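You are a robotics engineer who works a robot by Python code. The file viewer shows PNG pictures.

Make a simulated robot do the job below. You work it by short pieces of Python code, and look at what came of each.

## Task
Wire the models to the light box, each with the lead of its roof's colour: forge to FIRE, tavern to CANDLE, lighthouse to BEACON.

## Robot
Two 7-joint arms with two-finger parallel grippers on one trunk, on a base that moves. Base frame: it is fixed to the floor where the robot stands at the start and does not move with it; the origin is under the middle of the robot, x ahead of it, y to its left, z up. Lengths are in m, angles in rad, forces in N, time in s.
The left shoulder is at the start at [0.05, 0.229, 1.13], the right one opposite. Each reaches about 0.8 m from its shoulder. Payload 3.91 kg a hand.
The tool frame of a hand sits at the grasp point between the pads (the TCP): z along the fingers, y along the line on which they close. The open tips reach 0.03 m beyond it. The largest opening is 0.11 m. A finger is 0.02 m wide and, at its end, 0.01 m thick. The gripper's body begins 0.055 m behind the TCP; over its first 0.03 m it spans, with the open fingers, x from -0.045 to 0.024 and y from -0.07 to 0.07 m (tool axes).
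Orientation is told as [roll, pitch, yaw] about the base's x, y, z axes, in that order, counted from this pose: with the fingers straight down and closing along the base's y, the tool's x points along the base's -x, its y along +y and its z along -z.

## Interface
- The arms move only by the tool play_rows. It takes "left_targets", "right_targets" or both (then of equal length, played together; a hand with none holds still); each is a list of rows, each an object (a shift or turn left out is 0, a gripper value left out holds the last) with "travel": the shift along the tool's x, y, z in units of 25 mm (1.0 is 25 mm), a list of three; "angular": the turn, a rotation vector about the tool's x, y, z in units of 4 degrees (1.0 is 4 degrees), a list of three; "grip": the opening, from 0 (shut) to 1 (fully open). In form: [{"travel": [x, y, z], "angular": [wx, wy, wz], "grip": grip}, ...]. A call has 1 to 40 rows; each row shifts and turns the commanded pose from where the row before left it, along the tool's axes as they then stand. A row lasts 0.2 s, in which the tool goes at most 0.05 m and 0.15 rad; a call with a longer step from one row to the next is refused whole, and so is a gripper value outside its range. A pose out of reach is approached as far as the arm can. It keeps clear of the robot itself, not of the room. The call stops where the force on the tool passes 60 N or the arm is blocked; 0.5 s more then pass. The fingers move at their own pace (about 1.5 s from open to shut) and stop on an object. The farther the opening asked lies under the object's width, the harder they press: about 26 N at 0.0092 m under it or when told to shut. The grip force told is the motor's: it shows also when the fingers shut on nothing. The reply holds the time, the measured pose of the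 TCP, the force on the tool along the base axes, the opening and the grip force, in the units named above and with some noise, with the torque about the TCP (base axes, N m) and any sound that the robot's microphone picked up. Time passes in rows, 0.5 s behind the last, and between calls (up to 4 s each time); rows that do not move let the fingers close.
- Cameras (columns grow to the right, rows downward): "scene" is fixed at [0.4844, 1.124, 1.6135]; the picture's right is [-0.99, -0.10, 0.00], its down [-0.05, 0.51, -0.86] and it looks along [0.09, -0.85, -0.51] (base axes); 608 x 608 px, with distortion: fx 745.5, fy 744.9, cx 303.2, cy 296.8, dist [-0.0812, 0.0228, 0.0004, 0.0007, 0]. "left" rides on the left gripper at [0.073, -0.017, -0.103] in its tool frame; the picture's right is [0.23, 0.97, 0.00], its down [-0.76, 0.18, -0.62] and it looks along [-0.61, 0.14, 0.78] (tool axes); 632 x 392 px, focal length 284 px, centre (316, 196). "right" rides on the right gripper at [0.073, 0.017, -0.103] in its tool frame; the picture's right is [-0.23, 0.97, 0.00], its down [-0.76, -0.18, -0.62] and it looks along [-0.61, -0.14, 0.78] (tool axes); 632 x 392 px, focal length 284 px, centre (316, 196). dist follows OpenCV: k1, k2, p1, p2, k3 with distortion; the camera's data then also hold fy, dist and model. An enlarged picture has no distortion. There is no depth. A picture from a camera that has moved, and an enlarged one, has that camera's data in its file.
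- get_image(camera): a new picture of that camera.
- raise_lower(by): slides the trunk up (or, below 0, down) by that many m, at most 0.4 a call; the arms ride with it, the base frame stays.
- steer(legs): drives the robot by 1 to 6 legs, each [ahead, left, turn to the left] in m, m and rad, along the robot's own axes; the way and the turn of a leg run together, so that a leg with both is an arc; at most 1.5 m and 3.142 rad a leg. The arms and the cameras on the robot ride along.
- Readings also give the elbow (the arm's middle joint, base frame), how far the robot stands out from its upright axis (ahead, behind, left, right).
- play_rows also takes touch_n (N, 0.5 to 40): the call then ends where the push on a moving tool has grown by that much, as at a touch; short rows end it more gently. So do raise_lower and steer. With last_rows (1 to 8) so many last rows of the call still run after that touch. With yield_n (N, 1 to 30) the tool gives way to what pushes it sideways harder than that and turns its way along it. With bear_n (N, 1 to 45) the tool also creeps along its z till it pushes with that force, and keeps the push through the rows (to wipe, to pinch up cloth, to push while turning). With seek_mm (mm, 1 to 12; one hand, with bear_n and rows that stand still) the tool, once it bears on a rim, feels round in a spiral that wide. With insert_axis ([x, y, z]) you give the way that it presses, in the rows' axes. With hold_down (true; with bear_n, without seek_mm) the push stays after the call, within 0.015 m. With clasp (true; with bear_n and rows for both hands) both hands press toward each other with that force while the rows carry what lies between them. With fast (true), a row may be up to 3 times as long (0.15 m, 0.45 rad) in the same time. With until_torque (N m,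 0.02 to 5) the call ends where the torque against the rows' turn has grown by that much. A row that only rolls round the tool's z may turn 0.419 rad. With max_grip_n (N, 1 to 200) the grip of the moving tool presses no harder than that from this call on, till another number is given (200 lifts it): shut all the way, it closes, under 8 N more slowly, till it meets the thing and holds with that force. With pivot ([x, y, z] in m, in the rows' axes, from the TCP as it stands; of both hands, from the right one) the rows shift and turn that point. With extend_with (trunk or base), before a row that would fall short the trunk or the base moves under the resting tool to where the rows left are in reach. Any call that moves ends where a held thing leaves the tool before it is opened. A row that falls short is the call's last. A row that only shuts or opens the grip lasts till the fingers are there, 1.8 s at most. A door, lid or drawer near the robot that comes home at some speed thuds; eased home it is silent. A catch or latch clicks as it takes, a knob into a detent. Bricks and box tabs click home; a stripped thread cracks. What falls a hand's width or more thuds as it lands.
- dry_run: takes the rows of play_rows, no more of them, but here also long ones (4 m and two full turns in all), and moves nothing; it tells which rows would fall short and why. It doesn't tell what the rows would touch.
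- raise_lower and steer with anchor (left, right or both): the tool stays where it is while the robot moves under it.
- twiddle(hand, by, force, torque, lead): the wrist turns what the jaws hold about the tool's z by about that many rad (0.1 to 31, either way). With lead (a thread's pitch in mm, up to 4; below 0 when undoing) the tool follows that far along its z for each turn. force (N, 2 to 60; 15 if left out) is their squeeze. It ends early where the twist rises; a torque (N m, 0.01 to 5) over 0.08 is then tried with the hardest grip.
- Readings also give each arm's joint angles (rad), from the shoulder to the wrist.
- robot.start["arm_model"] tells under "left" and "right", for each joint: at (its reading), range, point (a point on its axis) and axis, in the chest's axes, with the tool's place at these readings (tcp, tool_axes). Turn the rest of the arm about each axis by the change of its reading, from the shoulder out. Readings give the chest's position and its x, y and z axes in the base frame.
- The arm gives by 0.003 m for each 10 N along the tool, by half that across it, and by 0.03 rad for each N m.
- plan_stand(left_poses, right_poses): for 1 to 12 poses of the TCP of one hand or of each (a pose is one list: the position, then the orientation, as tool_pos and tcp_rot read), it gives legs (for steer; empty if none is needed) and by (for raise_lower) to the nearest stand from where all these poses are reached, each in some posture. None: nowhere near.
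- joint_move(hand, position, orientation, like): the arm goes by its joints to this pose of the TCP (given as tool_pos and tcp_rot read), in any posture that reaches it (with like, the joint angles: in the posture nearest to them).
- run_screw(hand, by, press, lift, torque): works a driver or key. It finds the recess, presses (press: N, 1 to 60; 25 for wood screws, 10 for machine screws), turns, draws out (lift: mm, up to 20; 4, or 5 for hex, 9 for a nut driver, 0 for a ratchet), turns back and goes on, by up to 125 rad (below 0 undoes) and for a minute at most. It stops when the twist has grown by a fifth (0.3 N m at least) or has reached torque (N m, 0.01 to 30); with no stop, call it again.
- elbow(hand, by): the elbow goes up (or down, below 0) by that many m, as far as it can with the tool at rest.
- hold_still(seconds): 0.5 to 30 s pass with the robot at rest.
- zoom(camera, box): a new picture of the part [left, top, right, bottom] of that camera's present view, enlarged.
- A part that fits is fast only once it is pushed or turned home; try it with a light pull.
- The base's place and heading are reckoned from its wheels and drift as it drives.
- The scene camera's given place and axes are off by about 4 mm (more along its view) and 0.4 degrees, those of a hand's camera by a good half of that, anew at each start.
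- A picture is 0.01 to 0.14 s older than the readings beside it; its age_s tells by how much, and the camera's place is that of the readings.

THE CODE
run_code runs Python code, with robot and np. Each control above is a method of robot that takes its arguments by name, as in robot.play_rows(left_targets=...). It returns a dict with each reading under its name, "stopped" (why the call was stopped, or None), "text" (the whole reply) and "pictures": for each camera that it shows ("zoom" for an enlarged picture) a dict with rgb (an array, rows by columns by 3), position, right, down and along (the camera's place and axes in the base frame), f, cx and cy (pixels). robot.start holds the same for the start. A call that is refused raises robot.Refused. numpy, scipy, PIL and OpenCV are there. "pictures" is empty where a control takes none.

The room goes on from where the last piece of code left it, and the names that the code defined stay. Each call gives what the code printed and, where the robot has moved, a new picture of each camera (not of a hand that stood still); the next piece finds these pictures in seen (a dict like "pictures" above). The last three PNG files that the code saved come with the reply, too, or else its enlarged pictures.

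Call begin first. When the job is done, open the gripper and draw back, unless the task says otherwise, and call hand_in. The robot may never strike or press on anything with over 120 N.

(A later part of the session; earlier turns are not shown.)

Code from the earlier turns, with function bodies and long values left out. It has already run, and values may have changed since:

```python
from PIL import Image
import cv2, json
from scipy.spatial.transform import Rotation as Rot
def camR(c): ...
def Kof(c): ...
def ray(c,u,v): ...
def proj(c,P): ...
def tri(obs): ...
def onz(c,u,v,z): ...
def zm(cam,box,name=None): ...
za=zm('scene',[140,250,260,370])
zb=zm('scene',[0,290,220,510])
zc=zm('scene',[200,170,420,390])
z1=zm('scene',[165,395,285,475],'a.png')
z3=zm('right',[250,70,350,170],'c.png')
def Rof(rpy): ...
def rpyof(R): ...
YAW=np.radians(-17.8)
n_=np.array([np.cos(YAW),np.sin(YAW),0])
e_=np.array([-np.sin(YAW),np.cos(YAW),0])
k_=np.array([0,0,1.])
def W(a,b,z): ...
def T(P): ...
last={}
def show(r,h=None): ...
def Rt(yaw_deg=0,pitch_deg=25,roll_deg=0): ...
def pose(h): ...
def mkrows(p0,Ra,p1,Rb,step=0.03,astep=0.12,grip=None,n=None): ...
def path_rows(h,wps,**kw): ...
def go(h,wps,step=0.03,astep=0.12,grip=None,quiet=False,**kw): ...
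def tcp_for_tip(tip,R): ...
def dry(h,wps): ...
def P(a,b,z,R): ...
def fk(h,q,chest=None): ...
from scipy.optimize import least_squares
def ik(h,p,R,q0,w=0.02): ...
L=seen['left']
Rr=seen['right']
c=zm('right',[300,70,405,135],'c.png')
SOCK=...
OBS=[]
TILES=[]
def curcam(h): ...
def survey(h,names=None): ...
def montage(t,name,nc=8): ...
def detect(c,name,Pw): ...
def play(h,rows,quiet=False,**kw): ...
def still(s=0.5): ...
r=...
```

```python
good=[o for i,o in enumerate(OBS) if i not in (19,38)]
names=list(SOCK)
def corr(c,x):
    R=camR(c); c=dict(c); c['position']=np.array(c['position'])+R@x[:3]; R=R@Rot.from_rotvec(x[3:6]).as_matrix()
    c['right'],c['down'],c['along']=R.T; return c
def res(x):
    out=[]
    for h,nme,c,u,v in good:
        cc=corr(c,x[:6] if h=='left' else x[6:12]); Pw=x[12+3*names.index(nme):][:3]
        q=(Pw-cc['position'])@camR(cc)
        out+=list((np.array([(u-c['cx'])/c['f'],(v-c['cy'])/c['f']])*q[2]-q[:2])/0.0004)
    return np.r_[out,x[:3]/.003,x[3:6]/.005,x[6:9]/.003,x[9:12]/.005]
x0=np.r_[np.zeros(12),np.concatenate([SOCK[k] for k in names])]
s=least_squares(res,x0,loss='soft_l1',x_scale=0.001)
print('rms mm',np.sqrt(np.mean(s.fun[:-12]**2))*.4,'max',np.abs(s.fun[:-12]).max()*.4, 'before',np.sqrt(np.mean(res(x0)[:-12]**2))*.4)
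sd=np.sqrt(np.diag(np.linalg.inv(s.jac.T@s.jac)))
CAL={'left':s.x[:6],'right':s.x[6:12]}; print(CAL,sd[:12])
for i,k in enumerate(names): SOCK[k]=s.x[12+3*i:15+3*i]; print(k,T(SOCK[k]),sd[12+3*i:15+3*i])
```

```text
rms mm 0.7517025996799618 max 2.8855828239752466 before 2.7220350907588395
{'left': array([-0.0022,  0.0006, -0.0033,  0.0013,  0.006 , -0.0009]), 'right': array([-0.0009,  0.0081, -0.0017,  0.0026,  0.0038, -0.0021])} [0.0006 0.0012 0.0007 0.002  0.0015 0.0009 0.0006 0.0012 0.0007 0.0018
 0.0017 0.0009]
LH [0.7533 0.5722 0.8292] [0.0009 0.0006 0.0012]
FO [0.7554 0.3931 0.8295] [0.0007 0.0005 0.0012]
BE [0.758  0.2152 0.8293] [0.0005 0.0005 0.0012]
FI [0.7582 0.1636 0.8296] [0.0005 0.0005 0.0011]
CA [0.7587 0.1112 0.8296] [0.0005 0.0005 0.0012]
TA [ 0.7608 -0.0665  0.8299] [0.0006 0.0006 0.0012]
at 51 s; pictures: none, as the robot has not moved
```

```python
f=s.fun[:-12].reshape(-1,2)*.4
for o,e in zip(good,f): print(o[0],o[1],T(o[2]['position']).round(4),np.round(((o[3]-o[2]['cx'])/o[2]['f'],(o[4]-o[2]['cy'])/o[2]['f']),2),e.round(2))
```

```text
left LH [0.4776 0.3618 1.0385] [ 0.46 -0.08] [-0.1   0.39]
left FO [0.4776 0.3618 1.0385] [-0.01 -0.18] [-0.34  0.26]
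left BE [0.4776 0.3618 1.0385] [-0.55 -0.28] [-0.25  0.41]
left FI [0.4776 0.3618 1.0385] [-0.72 -0.32] [-0.3   0.51]
left CA [0.4776 0.3618 1.0385] [-0.9  -0.35] [0.26 0.74]
right BE [ 0.4377 -0.0837  1.1296] [ 0.86 -0.5 ] [0.09 0.02]
right FI [ 0.4377 -0.0837  1.1296] [ 0.71 -0.46] [-0.66  0.29]
right CA [ 0.4377 -0.0837  1.1296] [ 0.57 -0.43] [-0.26  0.31]
right TA [ 0.4377 -0.0837  1.1296] [ 0.13 -0.33] [-0.54  0.03]
left LH [0.54   0.3625 0.9713] [0.6 0. ] [0.46 0.35]
left FO [0.54   0.3625 0.9713] [-0.01 -0.11] [-0.18 -0.03]
left BE [0.54   0.3625 0.9713] [-0.74 -0.25] [-0.   -0.02]
left FI [0.54   0.3625 0.9713] [-0.99 -0.3 ] [0.21 0.05]
left LH [0.5416 0.5437 0.9685] [-0.   -0.11] [0.1  0.09]
left FO [0.5416 0.5437 0.9685] [-0.75 -0.25] [0.71 0.2 ]
left LH [0.5426 0.3431 1.0279] [0.03 0.07] [ 0.93 -0.45]
left FO [0.5042 0.3371 1.0104] [ 0.45 -0.16] [ 0.56 -0.12]
left BE [0.5042 0.3371 1.0104] [-0.13 -0.12] [ 0.31 -0.01]
left FI [0.5042 0.3371 1.0104] [-0.27 -0.11] [0.04 0.19]
left TA [0.5042 0.3371 1.0104] [-0.79 -0.08] [0.33 0.24]
left FO [0.5397 0.1522 0.9709] [0.71 0.04] [-0.17  0.1 ]
left BE [0.5397 0.1522 0.9709] [ 0.12 -0.07] [ 0.13 -0.32]
left FI [0.5397 0.1522 0.9709] [-0.07 -0.11] [-0.01 -0.28]
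left CA [0.5397 0.1522 0.9709] [-0.27 -0.15] [ 0.53 -0.16]
left FO [0.5444 0.1233 1.0402] [0.09 0.09] [-0.65 -0.63]
left BE [0.5444 0.1233 1.0402] [-0.28 -0.16] [-0.71 -0.74]
left CA [0.5444 0.1233 1.0402] [-0.64 -0.41] [-1.11 -0.57]
left FO [0.5182 0.2322 1.0954] [0.28 0.04] [-0.59  1.1 ]
left BE [0.5182 0.2322 1.0954] [-0.18 -0.04] [0.44 0.94]
left FI [0.5182 0.2322 1.0954] [-0.33 -0.07] [0.49 1.13]
left LH [0.495  0.4608 1.078 ] [ 0.18 -0.08] [-0.3  -1.04]
left FO [0.495  0.4608 1.078 ] [-0.31 -0.18] [-0.65 -1.36]
left BE [0.495  0.4608 1.078 ] [-0.87 -0.29] [-0.33 -1.42]
left FI [0.495  0.4608 1.078 ] [-1.05 -0.32] [-0.03 -1.21]
right CA [ 0.537  -0.0529  0.9702] [ 0.82 -0.28] [ 1.12 -0.07]
right TA [ 0.537  -0.0529  0.9702] [ 0.08 -0.13] [0.52 0.39]
right FO [ 0.5    -0.0384  1.0097] [ 0.84 -0.11] [ 0.97 -0.06]
right FI [ 0.5    -0.0384  1.0097] [ 0.34 -0.13] [0.74 0.11]
right CA [ 0.5    -0.0384  1.0097] [ 0.2  -0.13] [1.02 0.23]
right TA [ 0.5    -0.0384  1.0097] [-0.35 -0.16] [0.65 0.06]
right CA [0.542  0.0549 1.0281] [ 0.87 -0.53] [-2.89  1.85]
right TA [0.542  0.0549 1.0281] [ 0.21 -0.09] [-2.06  1.12]
right FI [0.5363 0.1476 0.9689] [ 0.18 -0.14] [-0.06 -0.15]
right CA [0.5363 0.1476 0.9689] [-0.01 -0.1 ] [0.14 0.01]
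right TA [0.5363 0.1476 0.9689] [-0.6   0.02] [-0.42 -0.15]
right FO [0.5348 0.2175 0.968 ] [ 0.87 -0.29] [ 0.96 -0.43]
right BE [0.5348 0.2175 0.968 ] [ 0.12 -0.14] [ 1.12 -0.4 ]
right FI [0.5348 0.2175 0.968 ] [-0.07 -0.1 ] [ 0.81 -0.23]
right CA [0.5348 0.2175 0.968 ] [-0.25 -0.06] [ 1.12 -0.21]
right TA [0.5348 0.2175 0.968 ] [-0.8   0.05] [ 0.68 -0.28]
right FI [0.5419 0.2542 1.039 ] [ 0.28 -0.17] [-0.81 -0.02]
right CA [0.5419 0.2542 1.039 ] [ 0.15 -0.08] [-0.4  -0.23]
right LH [0.5056 0.031  1.0196] [ 0.89 -0.06] [-0.52  0.17]
right BE [0.5056 0.031  1.0196] [ 0.22 -0.13] [-0.25  0.34]
right FI [0.5056 0.031  1.0196] [ 0.08 -0.15] [-0.79  0.43]
right CA [0.5056 0.031  1.0196] [-0.06 -0.17] [-0.4   0.64]
right TA [0.5056 0.031  1.0196] [-0.7  -0.24] [-0.17  0.57]
right FI [0.5126 0.0641 1.0937] [ 0.41 -0.1 ] [-2.44  0.05]
right CA [0.5126 0.0641 1.0937] [ 0.26 -0.07] [-1.75 -0.09]
right TA [0.5126 0.0641 1.0937] [-0.21  0.02] [-0.97 -0.83]
right FI [ 0.457  -0.1038  1.0592] [ 0.9  -0.39] [ 0.76 -1.6 ]
right CA [ 0.457  -0.1038  1.0592] [ 0.73 -0.35] [ 1.05 -1.56]
right TA [ 0.457  -0.1038  1.0592] [ 0.21 -0.24] [ 0.33 -1.74]
at 51 s; pictures: none, as the robot has not moved
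```

```python
ps=[];rs=[]
for i in range(5):
    r=still(); ps.append(r['left_tool_pos']); rs.append(r['left_tcp_rot'])
print(np.std(ps,0),np.std(rs,0))
r=go('left',[P(.62,.45,.95,Rt(45)),P(.642,.445,.90,Rt(90)),P(.642,.44,.85,Rt(90))],grip=0.38)
r=still(1.0)
def zat(h,Pw,w=160,name=None):
    c0=curcam(h); u,v=proj(c0,Pw)[0]; H,Wd=c0['rgb'].shape[:2]; hh=w*H/Wd
    l=int(np.clip(u-w/2,0,Wd-w)); t=int(np.clip(v-hh/2,0,H-hh))
    return zm(h,[l,t,l+w,t+round(hh)],name)
c1=zat('left',W(.642,.455,.807),160,'a.png')
c2=zat('scene',W(.642,.45,.84),120,'b.png')
```

```text
[0. 0. 0.] [0. 0. 0.]
t 57.1 stopped: None
  left T [0.6426 0.4299 0.876 ] rpy [  0.2 -25.2  72.3] F(T) [ 0.6  0.4 -0.3] gap 0.0417 gf 0.0 q [1.452, 0.492, -1.669, 1.319, -1.925, 1.726, -0.733] elb [0.427 0.552 1.102]
at 58 s; pictures: scene, left, a.png, b.png
```

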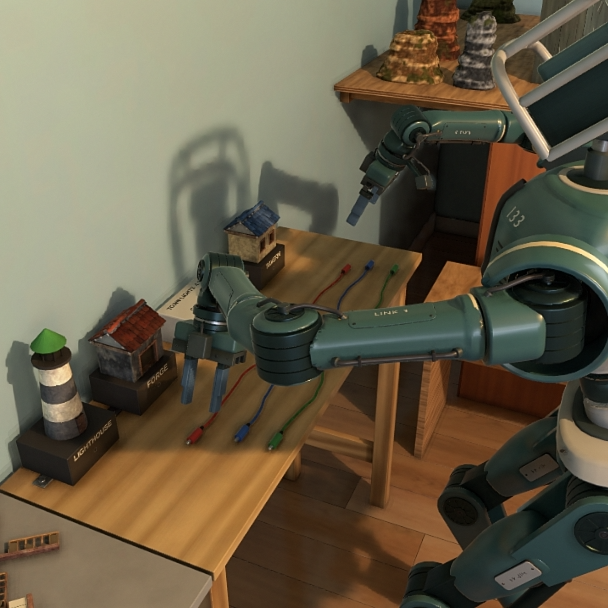

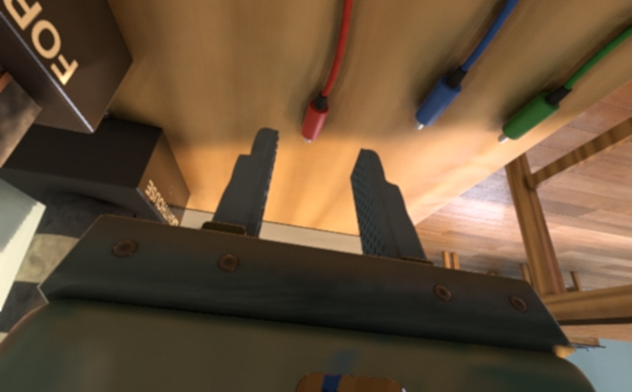

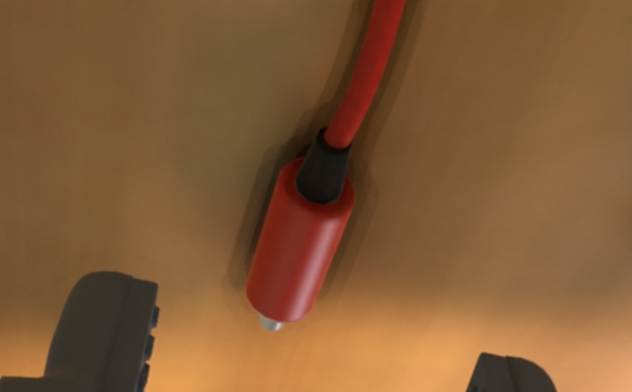

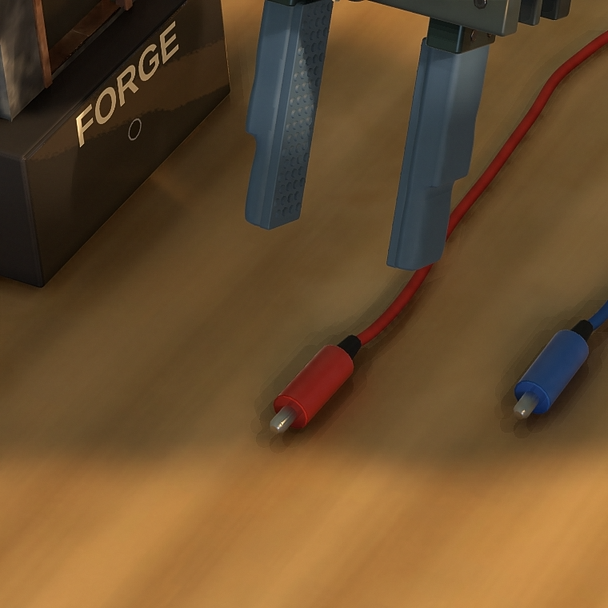

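```python
def cmask(rgb,col):
    x=cv2.GaussianBlur(rgb.astype(np.float32),(0,0),0.8)+1; Rr,G,B=x[...,0],x[...,1],x[...,2]
    if col=='red': return (G/Rr<0.50)&(Rr>55)
    if col=='blue': return (B/Rr>1.25)&(B>50)&(B/G>1.15)
    if col=='green': return (G/Rr>1.15)&(G/B>1.25)&(G>40)
ANG=np.linspace(0,2*np.pi,72,endpoint=False); DIRS=np.c_[np.cos(ANG),np.sin(ANG)]
def blob(c,col,Pw,rad=0.03):
    m=cmask(c['rgb'],col).astype(np.uint8); s=c['f']/((Pw-c['position'])@c['along'])
    m=cv2.morphologyEx(m,cv2.MORPH_OPEN,np.ones((3,3),np.uint8))
    nlab,lab,st,cen=cv2.connectedComponentsWithStats(m); u=proj(c,Pw)[0]
    cand=[i for i in range(1,nlab) if st[i,4]>0.5e-4*s*s]
    i=min(cand,key=lambda i:np.linalg.norm(cen[i]-u))
    ys,xs=np.nonzero(lab==i); return cv2.convexHull(np.c_[xs,ys].astype(np.float32))[:,0]
def cylpts(C,d,r,L):
    u=np.cross(d,k_);u/=np.linalg.norm(u);v=np.cross(u,d)
    ring=r*(np.outer(np.cos(ANG),u)+np.outer(np.sin(ANG),v))
    return np.vstack([C+d*L/2+ring,C-d*L/2+ring])
def dirT(yaw,el=0): return (np.cos(yaw)*n_+np.sin(yaw)*e_)*np.cos(el)+k_*np.sin(el)
def draw(c,C,d,r,L,name,hull=None):
    im=c['rgb'].copy()
    for p in proj(c,cylpts(C,d,r,L)): cv2.circle(im,(int(round(p[0])),int(round(p[1]))),1,(255,255,0),-1)
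    if hull is not None: cv2.polylines(im,[hull.astype(np.int32)],True,(0,255,255),1)
    Image.fromarray(im).save(name)
def fitplug(cs,col,guess,yaw,r=None,L=None,z=None):
    hs=[blob(c,col,guess) for c in cs]; sup=[(h@DIRS.T).max(0)+.5 for h in hs]
    def un(x): return W(x[0],x[1],x[2] if z is None else z),dirT(x[3]),(r or x[4]),(L or x[5])
    def f(x):
        C,d,rr,LL=un(x); o=[]
        for c,sp in zip(cs,sup):
            s=c['f']/((C-c['position'])@c['along'])
            o+=list(((proj(c,cylpts(C,d,rr,LL))@DIRS.T).max(0)-sp)/s/0.0002)
        return np.array(o)
    s=least_squares(f,np.r_[T(guess),np.radians(yaw),.007,.028],loss='soft_l1',x_scale=[1e-3]*3+[.05,1e-3,1e-3])
    C,d,rr,LL=un(s.x); print('plug',T(C),'yaw',round(np.degrees(s.x[3]),1),'r,L',round(rr,4),round(LL,4),'rms mm',round(np.sqrt(np.mean(s.fun**2))*.2,2))
    return C,d,rr,LL,hs,np.degrees(s.x[3])
c1c=corr(c1,CAL['left'])
C,d,rr,LL,hs,yw=fitplug([c1c],'red',W(.642,.455,.807),90,z=.807); draw(c1c,C,d,rr,LL,'a.png',hs[0])
C,d,rr,LL,hs,yw=fitplug([c2],'red',W(.642,.455,.807),90,z=.807); draw(c2,C,d,rr,LL,'b.png',hs[0])
fitplug([z1],'red',W(.642,.455,.807),90,z=.807);
fitplug([z3],'red',W(.618,-.17,.807),-90,z=.807);
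fitplug([z3],'blue',W(.575,-.208,.807),-90,z=.807);
fitplug([z3],'green',W(.517,-.212,.807),-90,z=.807);
```

```text
plug [0.6442 0.466  0.807 ] yaw 88.3 r,L 0.0067 0.0269 rms mm 0.26
plug [0.6421 0.4523 0.807 ] yaw 86.4 r,L 0.0066 0.0271 rms mm 0.2
plug [0.6425 0.452  0.807 ] yaw 86.9 r,L 0.0064 0.0278 rms mm 0.18
plug [ 0.619  -0.1697  0.807 ] yaw -91.4 r,L 0.0061 0.0278 rms mm 0.28
plug [ 0.5773 -0.2075  0.807 ] yaw -88.9 r,L 0.0059 0.0276 rms mm 0.12
plug [ 0.5199 -0.2122  0.807 ] yaw -89.0 r,L 0.0062 0.0278 rms mm 0.18
at 58 s; pictures: a.png, b.png
```

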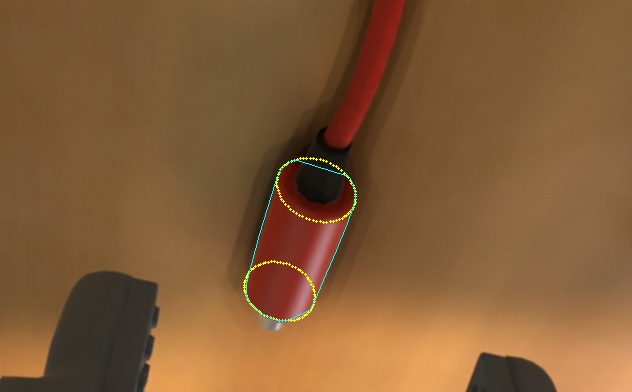

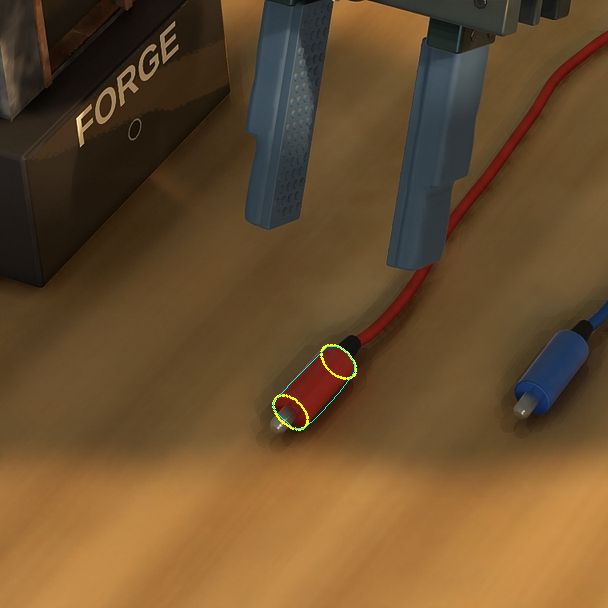

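```python
def tip(h):
    p,R=pose(h); return p+0.03*R[:,2]
def goto(h,tipw,R,tol=0.0006,it=2,**kw):
    r=go(h,[(tcp_for_tip(tipw,R),R)],quiet=True,**kw)
    for i in range(it):
        if r['stopped']: break
        p,Rm=pose(h)
        if np.linalg.norm(tip(h)-tipw)<tol and np.linalg.norm(Rot.from_matrix(Rm.T@R).as_rotvec())<0.006: break
        r=go(h,[(tcp_for_tip(tipw,R),R)],quiet=True)
    print(' tip',T(tip(h)),'err mm',(T(tip(h)-tipw)*1000).round(1),'rpy',(np.degrees(last[h+'_tcp_rot'])-[0,0,np.degrees(YAW)]).round(1),'F',T(last[h+'_wrist_force']).round(1),'gap',last[h+'_finger_gap'])
    return r
PR,PL=0.0065,0.028
Rg=Rt(87.5)
goto('left',W(.6442,.465,.825),Rg,grip=0.3,step=0.015)
still()
c1=corr(zat('left',W(.644,.466,.807),160),CAL['left'])
C,d,rr,LL,hs,yw=fitplug([c1],'red',W(.644,.466,.807),90,r=PR,L=PL); draw(c1,C,d,rr,LL,'a.png',hs[0])
C,d,rr,LL,hs,yw=fitplug([c1],'red',W(.644,.466,.807),90,z=.807)
c2=zat('scene',W(.642,.45,.82),100,'b.png')
```

```text
tip [0.6456 0.4643 0.8259] err mm [ 1.4 -0.7  0.9] rpy [ -0.1 -24.8  87.5] F [-0.7 -1.  -0.1] gap 0.0325
plug [0.6435 0.4635 0.8096] yaw 89.3 r,L 0.0065 0.028 rms mm 0.38
plug [0.6431 0.4664 0.807 ] yaw 89.2 r,L 0.0068 0.0282 rms mm 0.38
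at 61 s; pictures: scene, left, a.png, b.png
```

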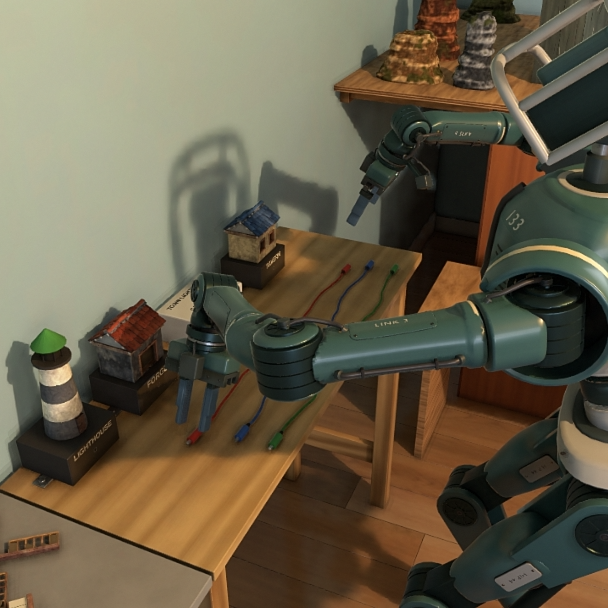

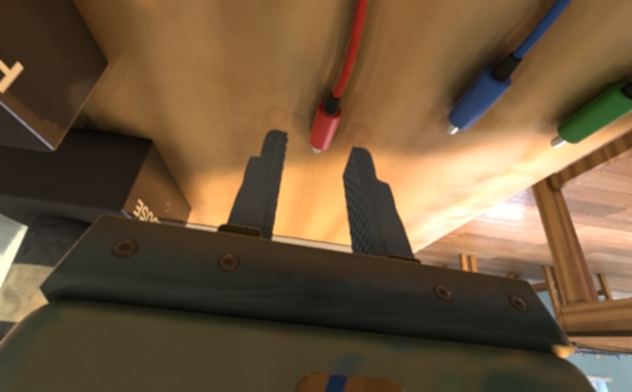

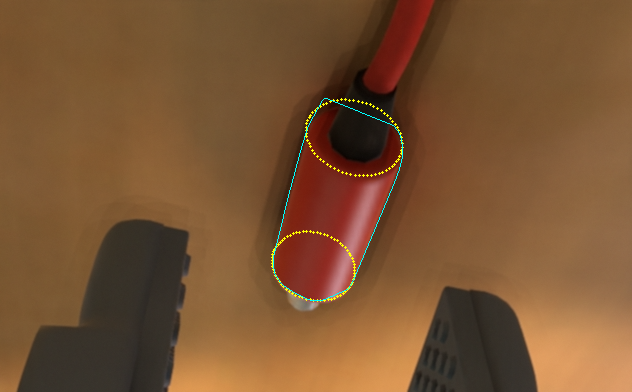

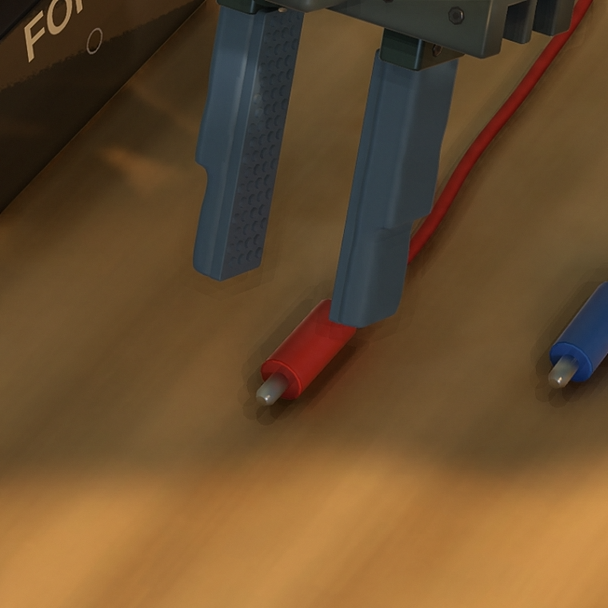

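```python
def rel(h,dT,step=0.002,n=None,quiet=False,grip=None,**kw):
    p,R=pose(h); rows=mkrows(p,R,p+W(*dT),R,step=step,n=n,grip=grip)
    r=play(h,rows,quiet=True,**kw)
    if not quiet: print(' tip',T(tip(h)),'rpy',(np.degrees(last[h+'_tcp_rot'])-[0,0,np.degrees(YAW)]).round(1),'F',T(last[h+'_wrist_force']).round(1),'M',T(last[h+'_ft_torque']).round(2),'gap',last[h+'_finger_gap'],'gf',last[h+'_grasp_force'])
    return r
print(T(tip('left')))
rel('left',[-0.0018,0,-0.012],step=0.004)
rel('left',[0,0,-0.014],step=0.001,touch_n=2.5)
c1=corr(zat('left',W(.644,.466,.807),160,'a.png'),CAL['left'])
c2=zat('scene',W(.642,.45,.82),100,'b.png')
```

```text
[0.6456 0.4642 0.826 ]
 tip [0.6423 0.4652 0.8127] rpy [ -0.1 -24.8  87.5] F [ 0.2  0.4 -0.6] M [-0.01 -0.01  0.  ] gap 0.0325 gf 0.1
t 64.9 stopped: stopped in row 14 (left hand): the force on the tool changed by as much as was asked; the commanded pose now lies on the row's line, as far along as the tool got
  left T [0.642  0.4513 0.8322] rpy [ -0.1 -24.8  69.7] F(T) [0.4 0.1 0.6] gap 0.0325 gf 0.0 q [1.393, 0.532, -1.7, 1.309, -1.977, 1.623, -0.789] elb [0.423 0.567 1.078]
  text: ["stopped in row 14 (left hand): the force on the tool changed by as much as was asked; the commanded pose now lies on the row's line, as far along as the tool got"]
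 tip [0.6426 0.4639 0.805 ] rpy [ -0.1 -24.8  87.5] F [0.4 0.1 0.6] M [-0.02  0.02  0.  ] gap 0.0325 gf 0.0
at 65 s; pictures: scene, left, a.png, b.png
```

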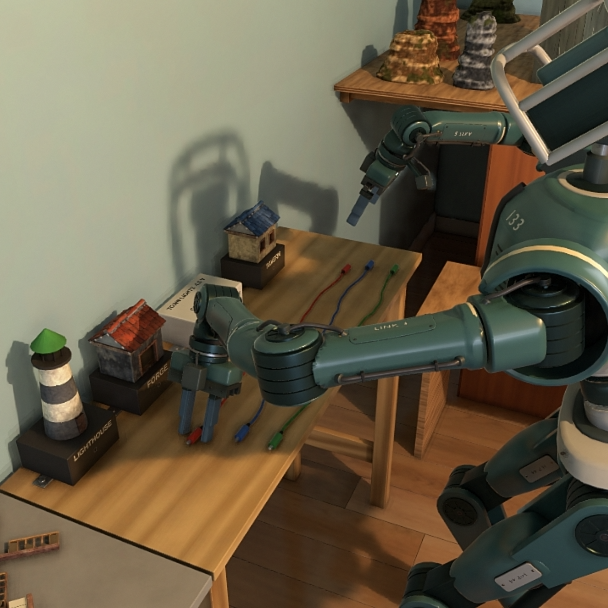

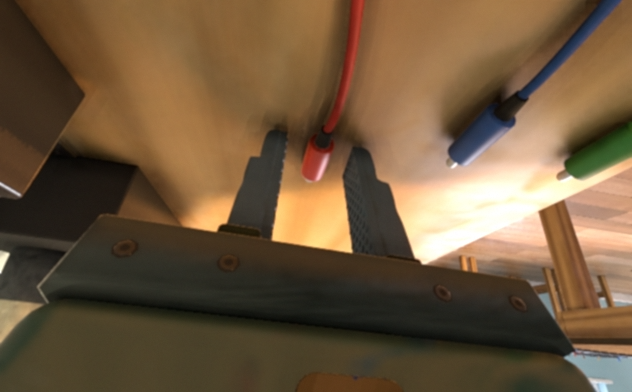

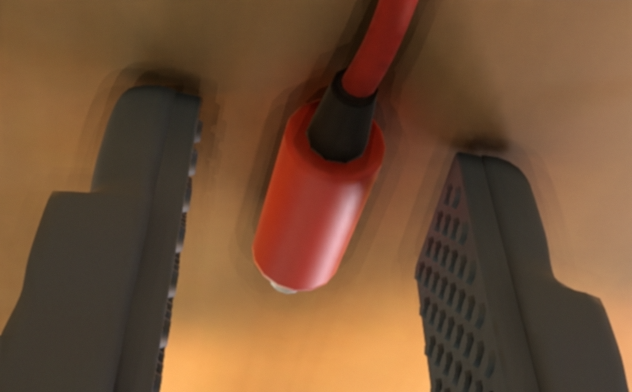

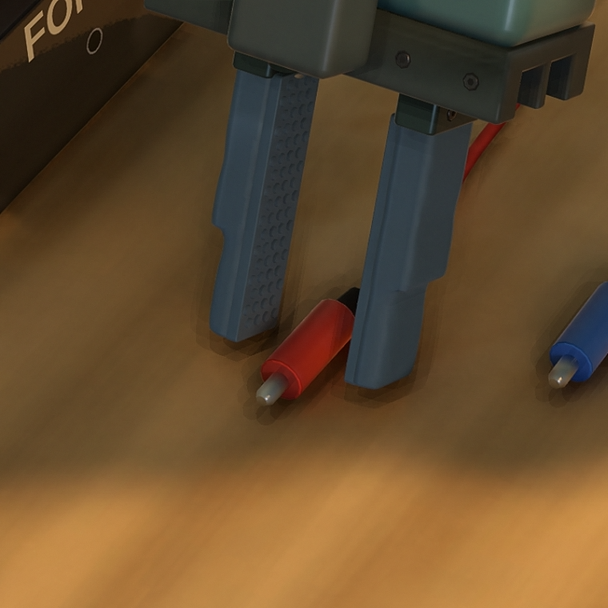

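```python
rel('left',[0.0003,0.0012,0.0005],n=2)
rel('left',[0,0,0],n=1,grip=0.0)
rel('left',[0,0,0],n=3)
c1=corr(zat('left',W(.644,.466,.807),130,'a.png'),CAL['left'])
print(T(tip('left')))
GR=dict(tip=tip('left'),R=pose('left')[1],c=c1)
rel('left',[0,0,0.03],step=0.005)
c1b=corr(zat('left',tip('left'),130,'c.png'),CAL['left'])
c2=zat('scene',W(.642,.45,.83),100,'b.png')
```

```text
tip [0.6427 0.4649 0.8039] rpy [ -0.1 -24.8  87.5] F [-0.4  0.4 -0.6] M [-0.01 -0.01 -0.01] gap 0.0325 gf 0.1
 tip [0.6427 0.4649 0.804 ] rpy [  0.3 -25.3  87.4] F [ 0.5 -0.2  0.5] M [-0.01 -0.   -0.02] gap 0.0119 gf 25.7
 tip [0.6427 0.4649 0.804 ] rpy [  0.2 -25.3  87.4] F [ 0.1 -0.4 -1.2] M [ 0.02 -0.    0.01] gap 0.0119 gf 26.4
[0.6427 0.4649 0.804 ]
 tip [0.6418 0.4642 0.8341] rpy [  0.3 -25.3  87.4] F [-0.1 -0.6  0.7] M [-0.01  0.02  0.  ] gap 0.0119 gf 26.0
at 69 s; pictures: scene, left, a.png, c.png, b.png
```

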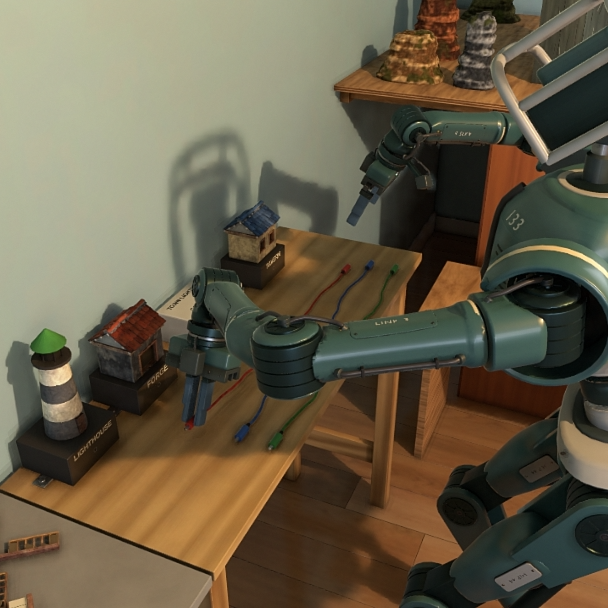

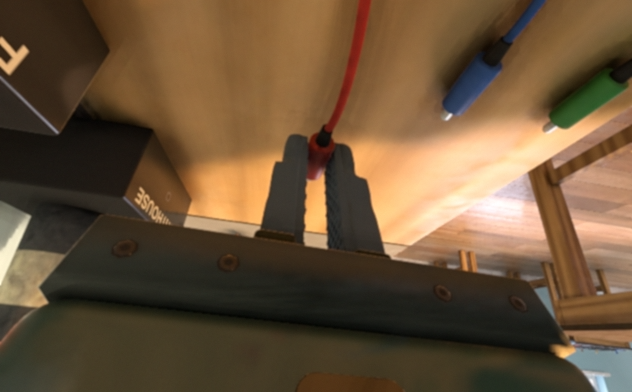

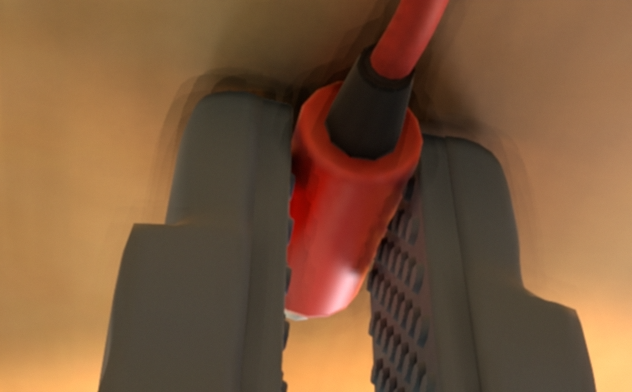

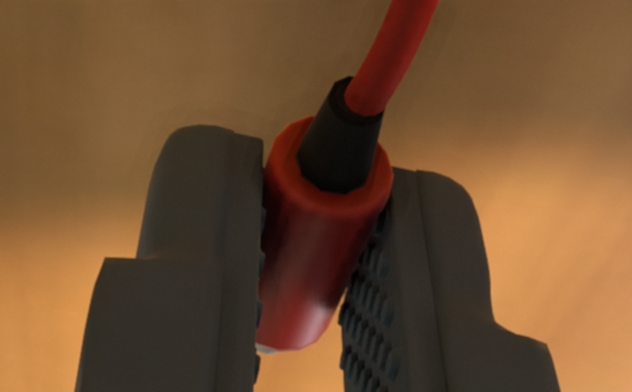

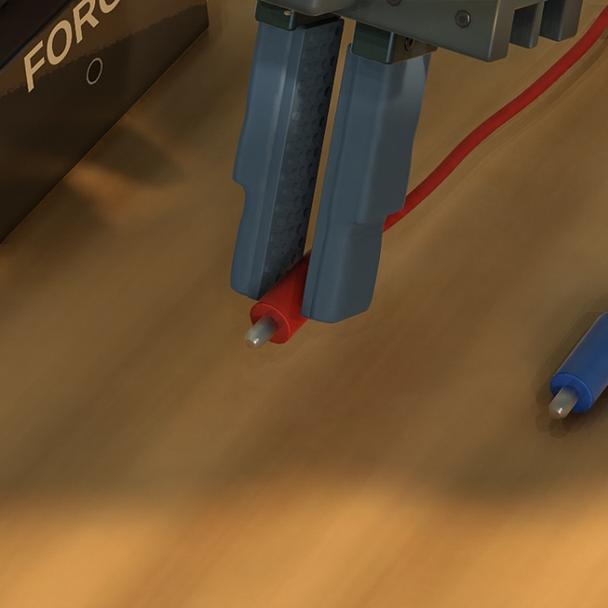

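```python
YS=0.6
r=go('left',[P(.665,.43,.85,Rt(45)),P(.70,.393,.835,Rt(YS)),P(.718,T(SOCK['FO'])[1],.8262,Rt(YS))],step=0.012,astep=0.08)
still()
print(T(tip('left')))
ch=corr(zat('left',tip('left')+0.012*n_,110,'a.png'),CAL['left'])
cs=zat('scene',SOCK['FO']-0.02*n_-0.012*e_,100,'b.png')
```

```text
t 73.4 stopped: None
  left T [0.7063 0.3943 0.8538] rpy [ -0.3 -24.9 -16.8] F(T) [ 0.5  0.3 -0.3] gap 0.0119 gf 26.2 q [1.459, 0.623, -1.738, 1.417, -1.986, 1.047, -2.185] elb [0.408 0.586 1.1  ]
[0.7186 0.3944 0.8269]
at 74 s; pictures: scene, left, a.png, b.png
```

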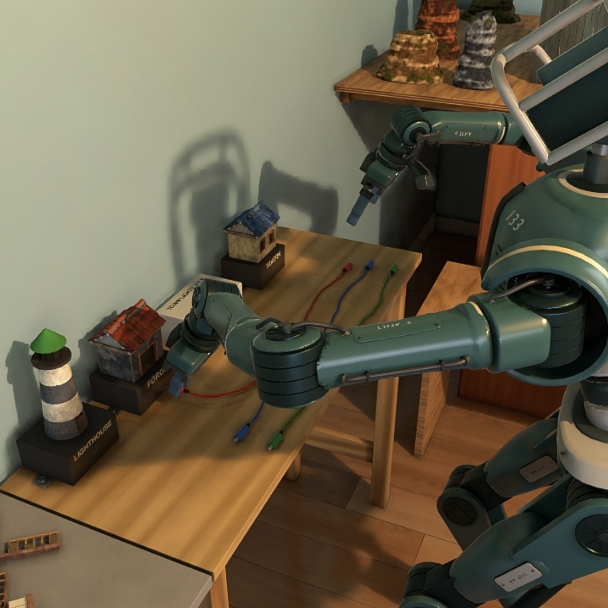

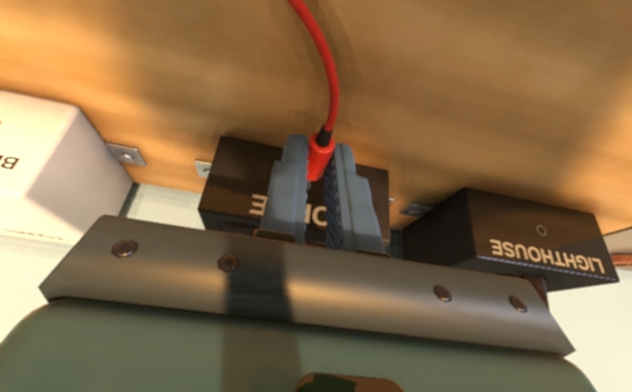

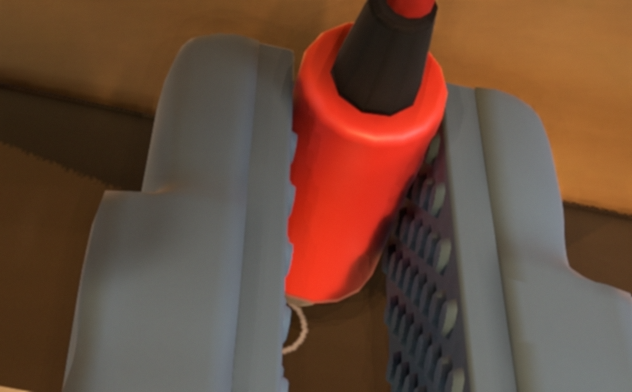

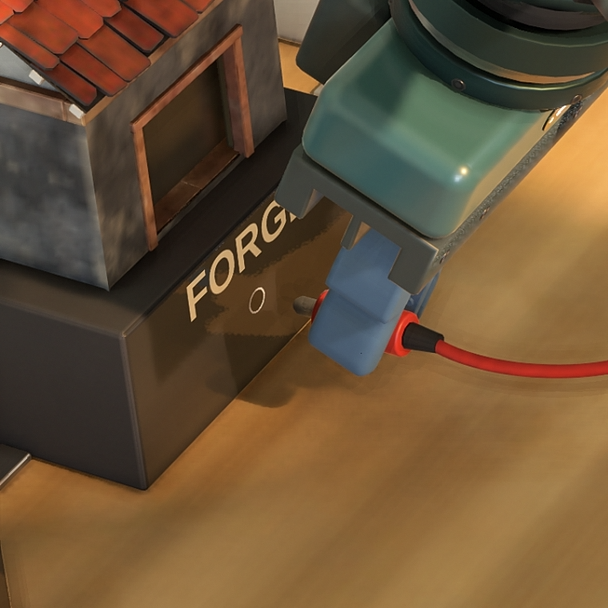

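```python
# scene camera correction from sockets
sobs=[]
for nme,c,g in [('BE',za,(357,417)),('FI',za,(423,350)),('CA',za,(486,286)),('LH',zb,(267,436)),('FO',zb,(442,257)),('TA',zc,(204,270))]:
    sobs.append((nme,c,g))
def fs(x):
    o=[]
    for nme,c,g in sobs:
        cc=corr(c,x); s=c['f']/((SOCK[nme]-c['position'])@c['along']); o+=list((proj(cc,SOCK[nme])[0]-g)/s/0.0005)
    return np.r_[o,x[:3]/0.012,x[3:]/0.01]
s=least_squares(fs,np.zeros(6),x_scale=1e-3); CAL['scene']=s.x; print(s.x,(s.fun[:12]*.5).round(1))
csc=corr(cs,CAL['scene'])
def big(c,u,v,w=100,k=6,marks=(),name='a.png'):
    x0=int(u-w/2);y0=int(v-w/2); im=cv2.getRectSubPix(c['rgb'],(w,w),(x0+(w-1)/2,y0+(w-1)/2)); im=cv2.resize(im,None,fx=k,fy=k,interpolation=cv2.INTER_CUBIC)
    for i in range(0,w):
        if (x0+i)%10==0: cv2.line(im,(int((i+.5)*k),0),(int((i+.5)*k),8),(0,255,0)); cv2.putText(im,str(x0+i),(int(i*k)-10,20),0,0.35,(0,255,0))
        if (y0+i)%10==0: cv2.line(im,(0,int((i+.5)*k)),(8,int((i+.5)*k)),(0,255,0)); cv2.putText(im,str(y0+i),(10,int(i*k)+6),0,0.35,(0,255,0))
    for (pts,col) in marks:
        for p in np.atleast_2d(pts): cv2.circle(im,(int(round((p[0]-x0+.5)*k)),int(round((p[1]-y0+.5)*k))),2,col,-1)
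    Image.fromarray(im).save(name)
def ringpts(C,r,d=None):
    return cylpts(C,dirT(np.radians(YS)) if d is None else d,r,0)[:72:3]
PIN=0.0085
def plugmodel(C,d):
    return np.vstack([cylpts(C,d,PR,PL)[::3],ringpts(C+d*(PL/2+PIN-.0025),.0025,d),[C+d*(PL/2+t) for t in np.arange(0,0.03,0.002)]])
p,R=pose('left'); d0=R@GR['R'].T@dirT(np.radians(87.4)); C0=tip('left')+0.0033*k_+0.0005*d0
print(T(C0),T(d0))
big(ch,330,230,340,3,[(proj(ch,plugmodel(C0,d0)),(255,255,0)),(proj(ch,ringpts(SOCK['FO'],.0037)),(0,255,255))],'a.png')
big(csc,340,315,220,4,[(proj(csc,plugmodel(C0,d0)),(255,255,0)),(proj(csc,ringpts(SOCK['FO'],.0037)),(0,255,255))],'b.png')
```

```text
[-0.0022  0.0076 -0.0005  0.005  -0.0055 -0.0088] [-0.5 -0.1 -0.1 -0.3  0.1 -0.4  0.2 -0.1  0.1  0.5  0.3  0.3]
[0.7191 0.3944 0.8302] [ 0.9999  0.0146 -0.006 ]
at 74 s; pictures: a.png, b.png
```

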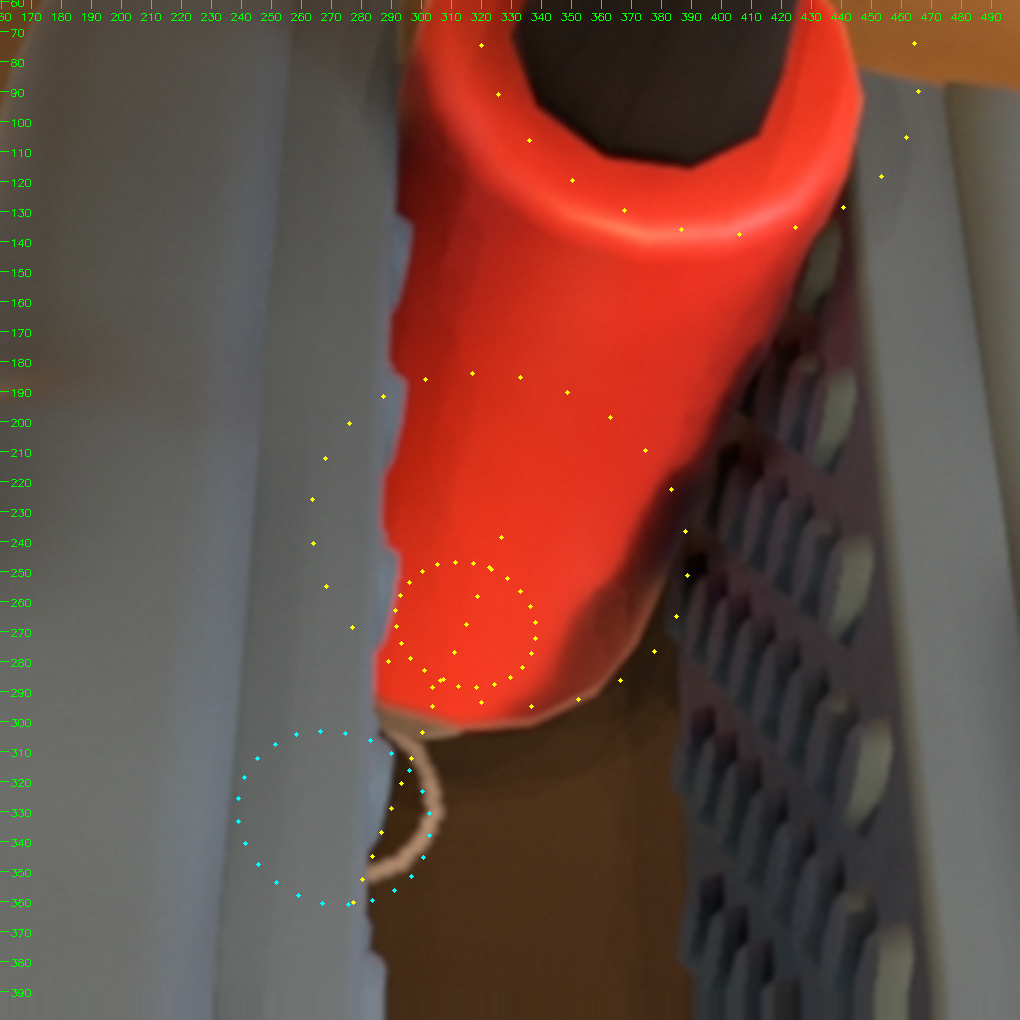

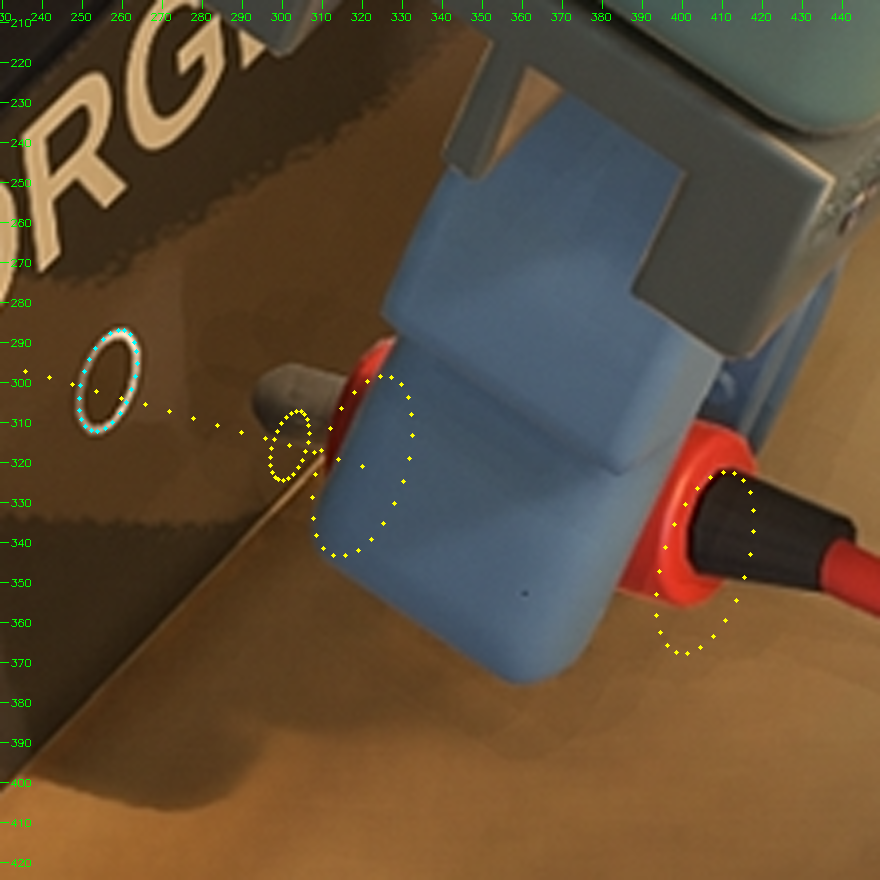

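```python
def fitpts(obs,C0,d0):
    # obs: (cam, t along the plug from its centre, u, v)
    def un(x): return W(*x[:3]),dirT(x[3],x[4])
    def f(x):
        C,d=un(x);o=[]
        for c,t,u,v in obs:
            s=c['f']/((C-c['position'])@c['along']); o+=list((proj(c,C+d*t)[0]-[u,v])/s/0.0003)
        return np.r_[o,x[4]/0.1,(x[3]-np.arctan2(T(d0)[1],T(d0)[0]))/0.02]
    s=least_squares(f,np.r_[T(C0),0,0],x_scale=1e-3); C,d=un(s.x)
    print('plug C',T(C),'yaw,el',np.degrees(s.x[3:]).round(1),'res mm',(s.fun[:-2]*.3).round(1)); return C,d
C,d=fitpts([(ch,-.014,372.5,82),(ch,.014,316,246),(csc,-.014,406.5,333),(csc,.02,301,304)],C0,d0)
Sx,e=tri([(ch,273,325),(csc,257,299.5)]); print('socket',T(Sx),e)
pin=C+d*.0225; print('pin',T(pin),'socket-pin mm',(T(Sx-pin)*1000).round(1))
p,R=pose('left'); print('plug in tool',R.T@(C-p),R.T@d)
```

```text
plug C [0.7195 0.3928 0.8321] yaw,el [1.7 0.4] res mm [-0.3  0.6 -0.6  0.9  0.3  0.8  0.4  0.7]
socket [0.7552 0.393  0.8292] [0.0004, 0.0004]
pin [0.742  0.3934 0.8323] socket-pin mm [13.2 -0.4 -3.1]
plug in tool [-0.003  -0.0016  0.0256] [-0.91    0.0147  0.4145]
at 74 s; pictures: none, as the robot has not moved
```

```python
PIT={'left':(R.T@(C-p),R.T@d)}
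def plug(h):
    p,R=pose(h); return p+R@PIT[h][0],R@PIT[h][1]
def look(h,nme,wh=110):
    global ch,csc
    C,d=plug(h)
    ch=corr(zat(h,C+0.008*d,wh),CAL[h]); 
    cs=zat('scene',C-0.012*e_+0.01*d,100); csc=corr(cs,CAL['scene'])
    u,v=proj(ch,C+0.006*d)[0]
    big(ch,u,v,390,2,[(proj(ch,plugmodel(C,d)),(255,255,0)),(proj(ch,ringpts(SOCK[nme],.0037)),(0,255,255))],'a.png')
    u,v=proj(csc,C+0.006*d)[0]
    big(csc,u,v,200,4,[(proj(csc,plugmodel(C,d)),(255,255,0)),(proj(csc,ringpts(SOCK[nme],.0037)),(0,255,255))],'b.png')
    print('model: socket-pin mm',(T(SOCK[nme]-(C+d*.0225))*1000).round(1))
rel('left',[0.009,-0.0002,-0.0028],step=0.002)
still(); look('left','FO')
```

```text
tip [0.7297 0.3946 0.8239] rpy [ -0.4 -25.    1. ] F [-0.3  1.  -0.4] M [ 0.01 -0.03  0.01] gap 0.0119 gf 26.4
model: socket-pin mm [ 2.5 -0.4  0.4]
at 76 s; pictures: scene, left, a.png, b.png
```

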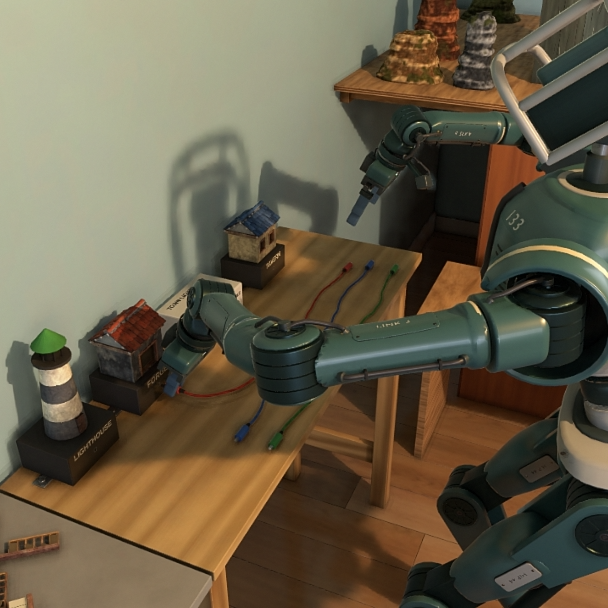

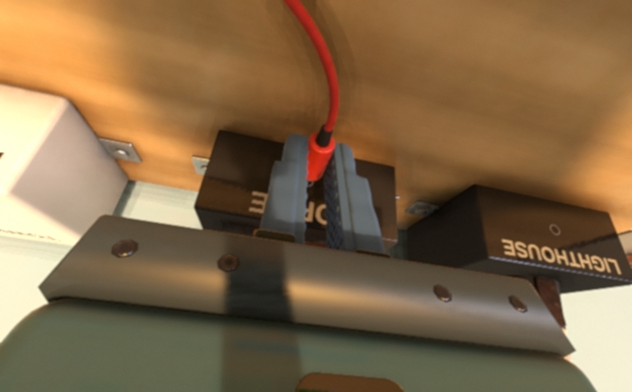

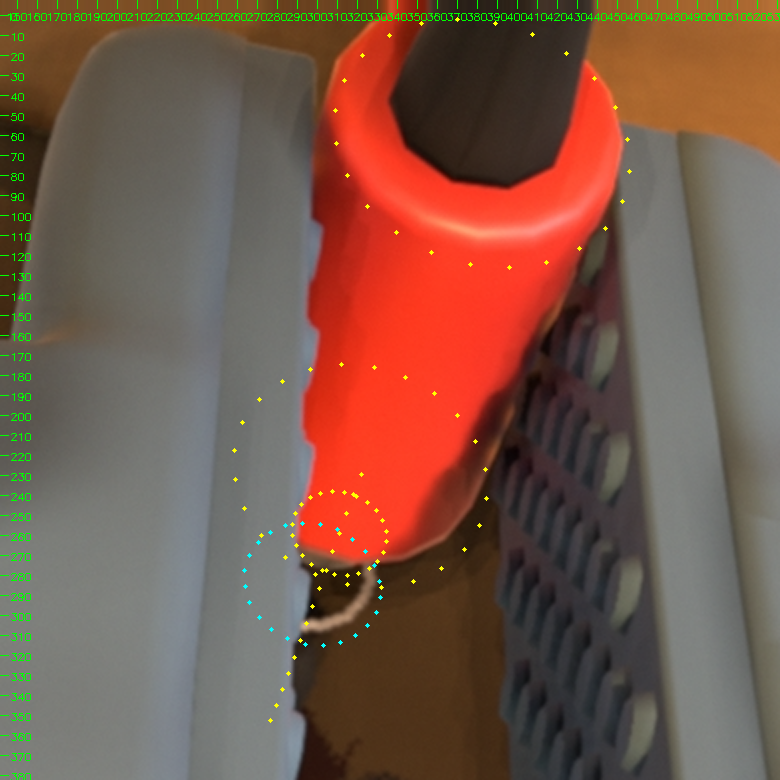

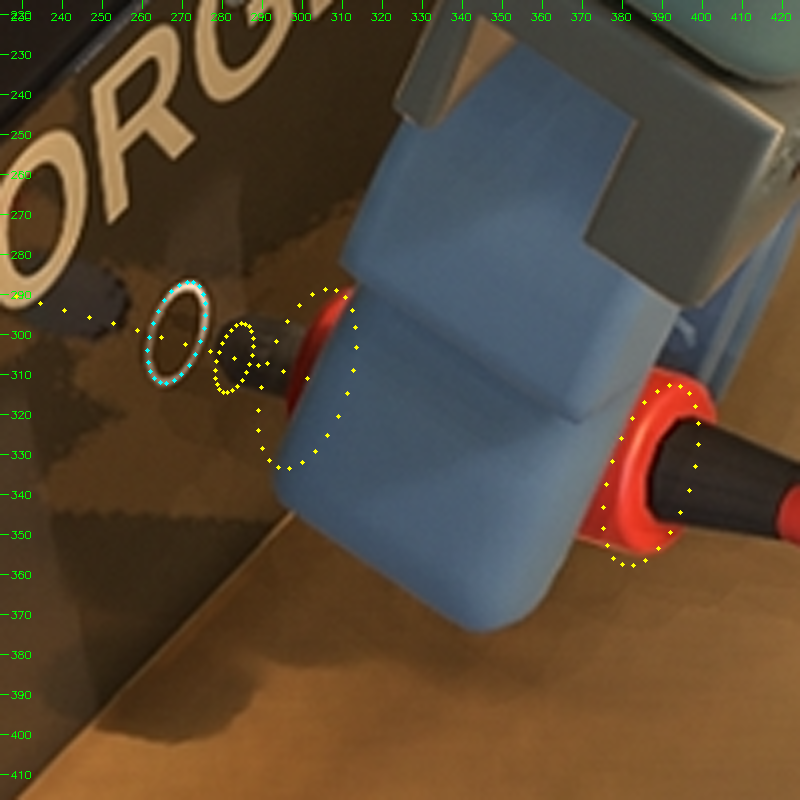

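```python
def push(h,dist,tn,step=0.0007):
    d=T(dirT(np.radians(YS)))
    return rel(h,d*dist,step=step,touch_n=tn)
push('left',0.007,5)
push('left',0.003,8)
look('left','FO')
```

```text
tip [0.7345 0.395  0.823 ] rpy [ -0.3 -24.9   1.1] F [-1.5  1.3 -1.5] M [0.04 0.05 0.05] gap 0.0119 gf 26.1
 tip [0.7354 0.3941 0.8235] rpy [ -0.2 -24.8   1.1] F [-4.8  3.1  0.5] M [0.05 0.09 0.05] gap 0.0119 gf 25.9
model: socket-pin mm [-3.4 -0.2  0.7]
at 79 s; pictures: scene, left, a.png, b.png
```

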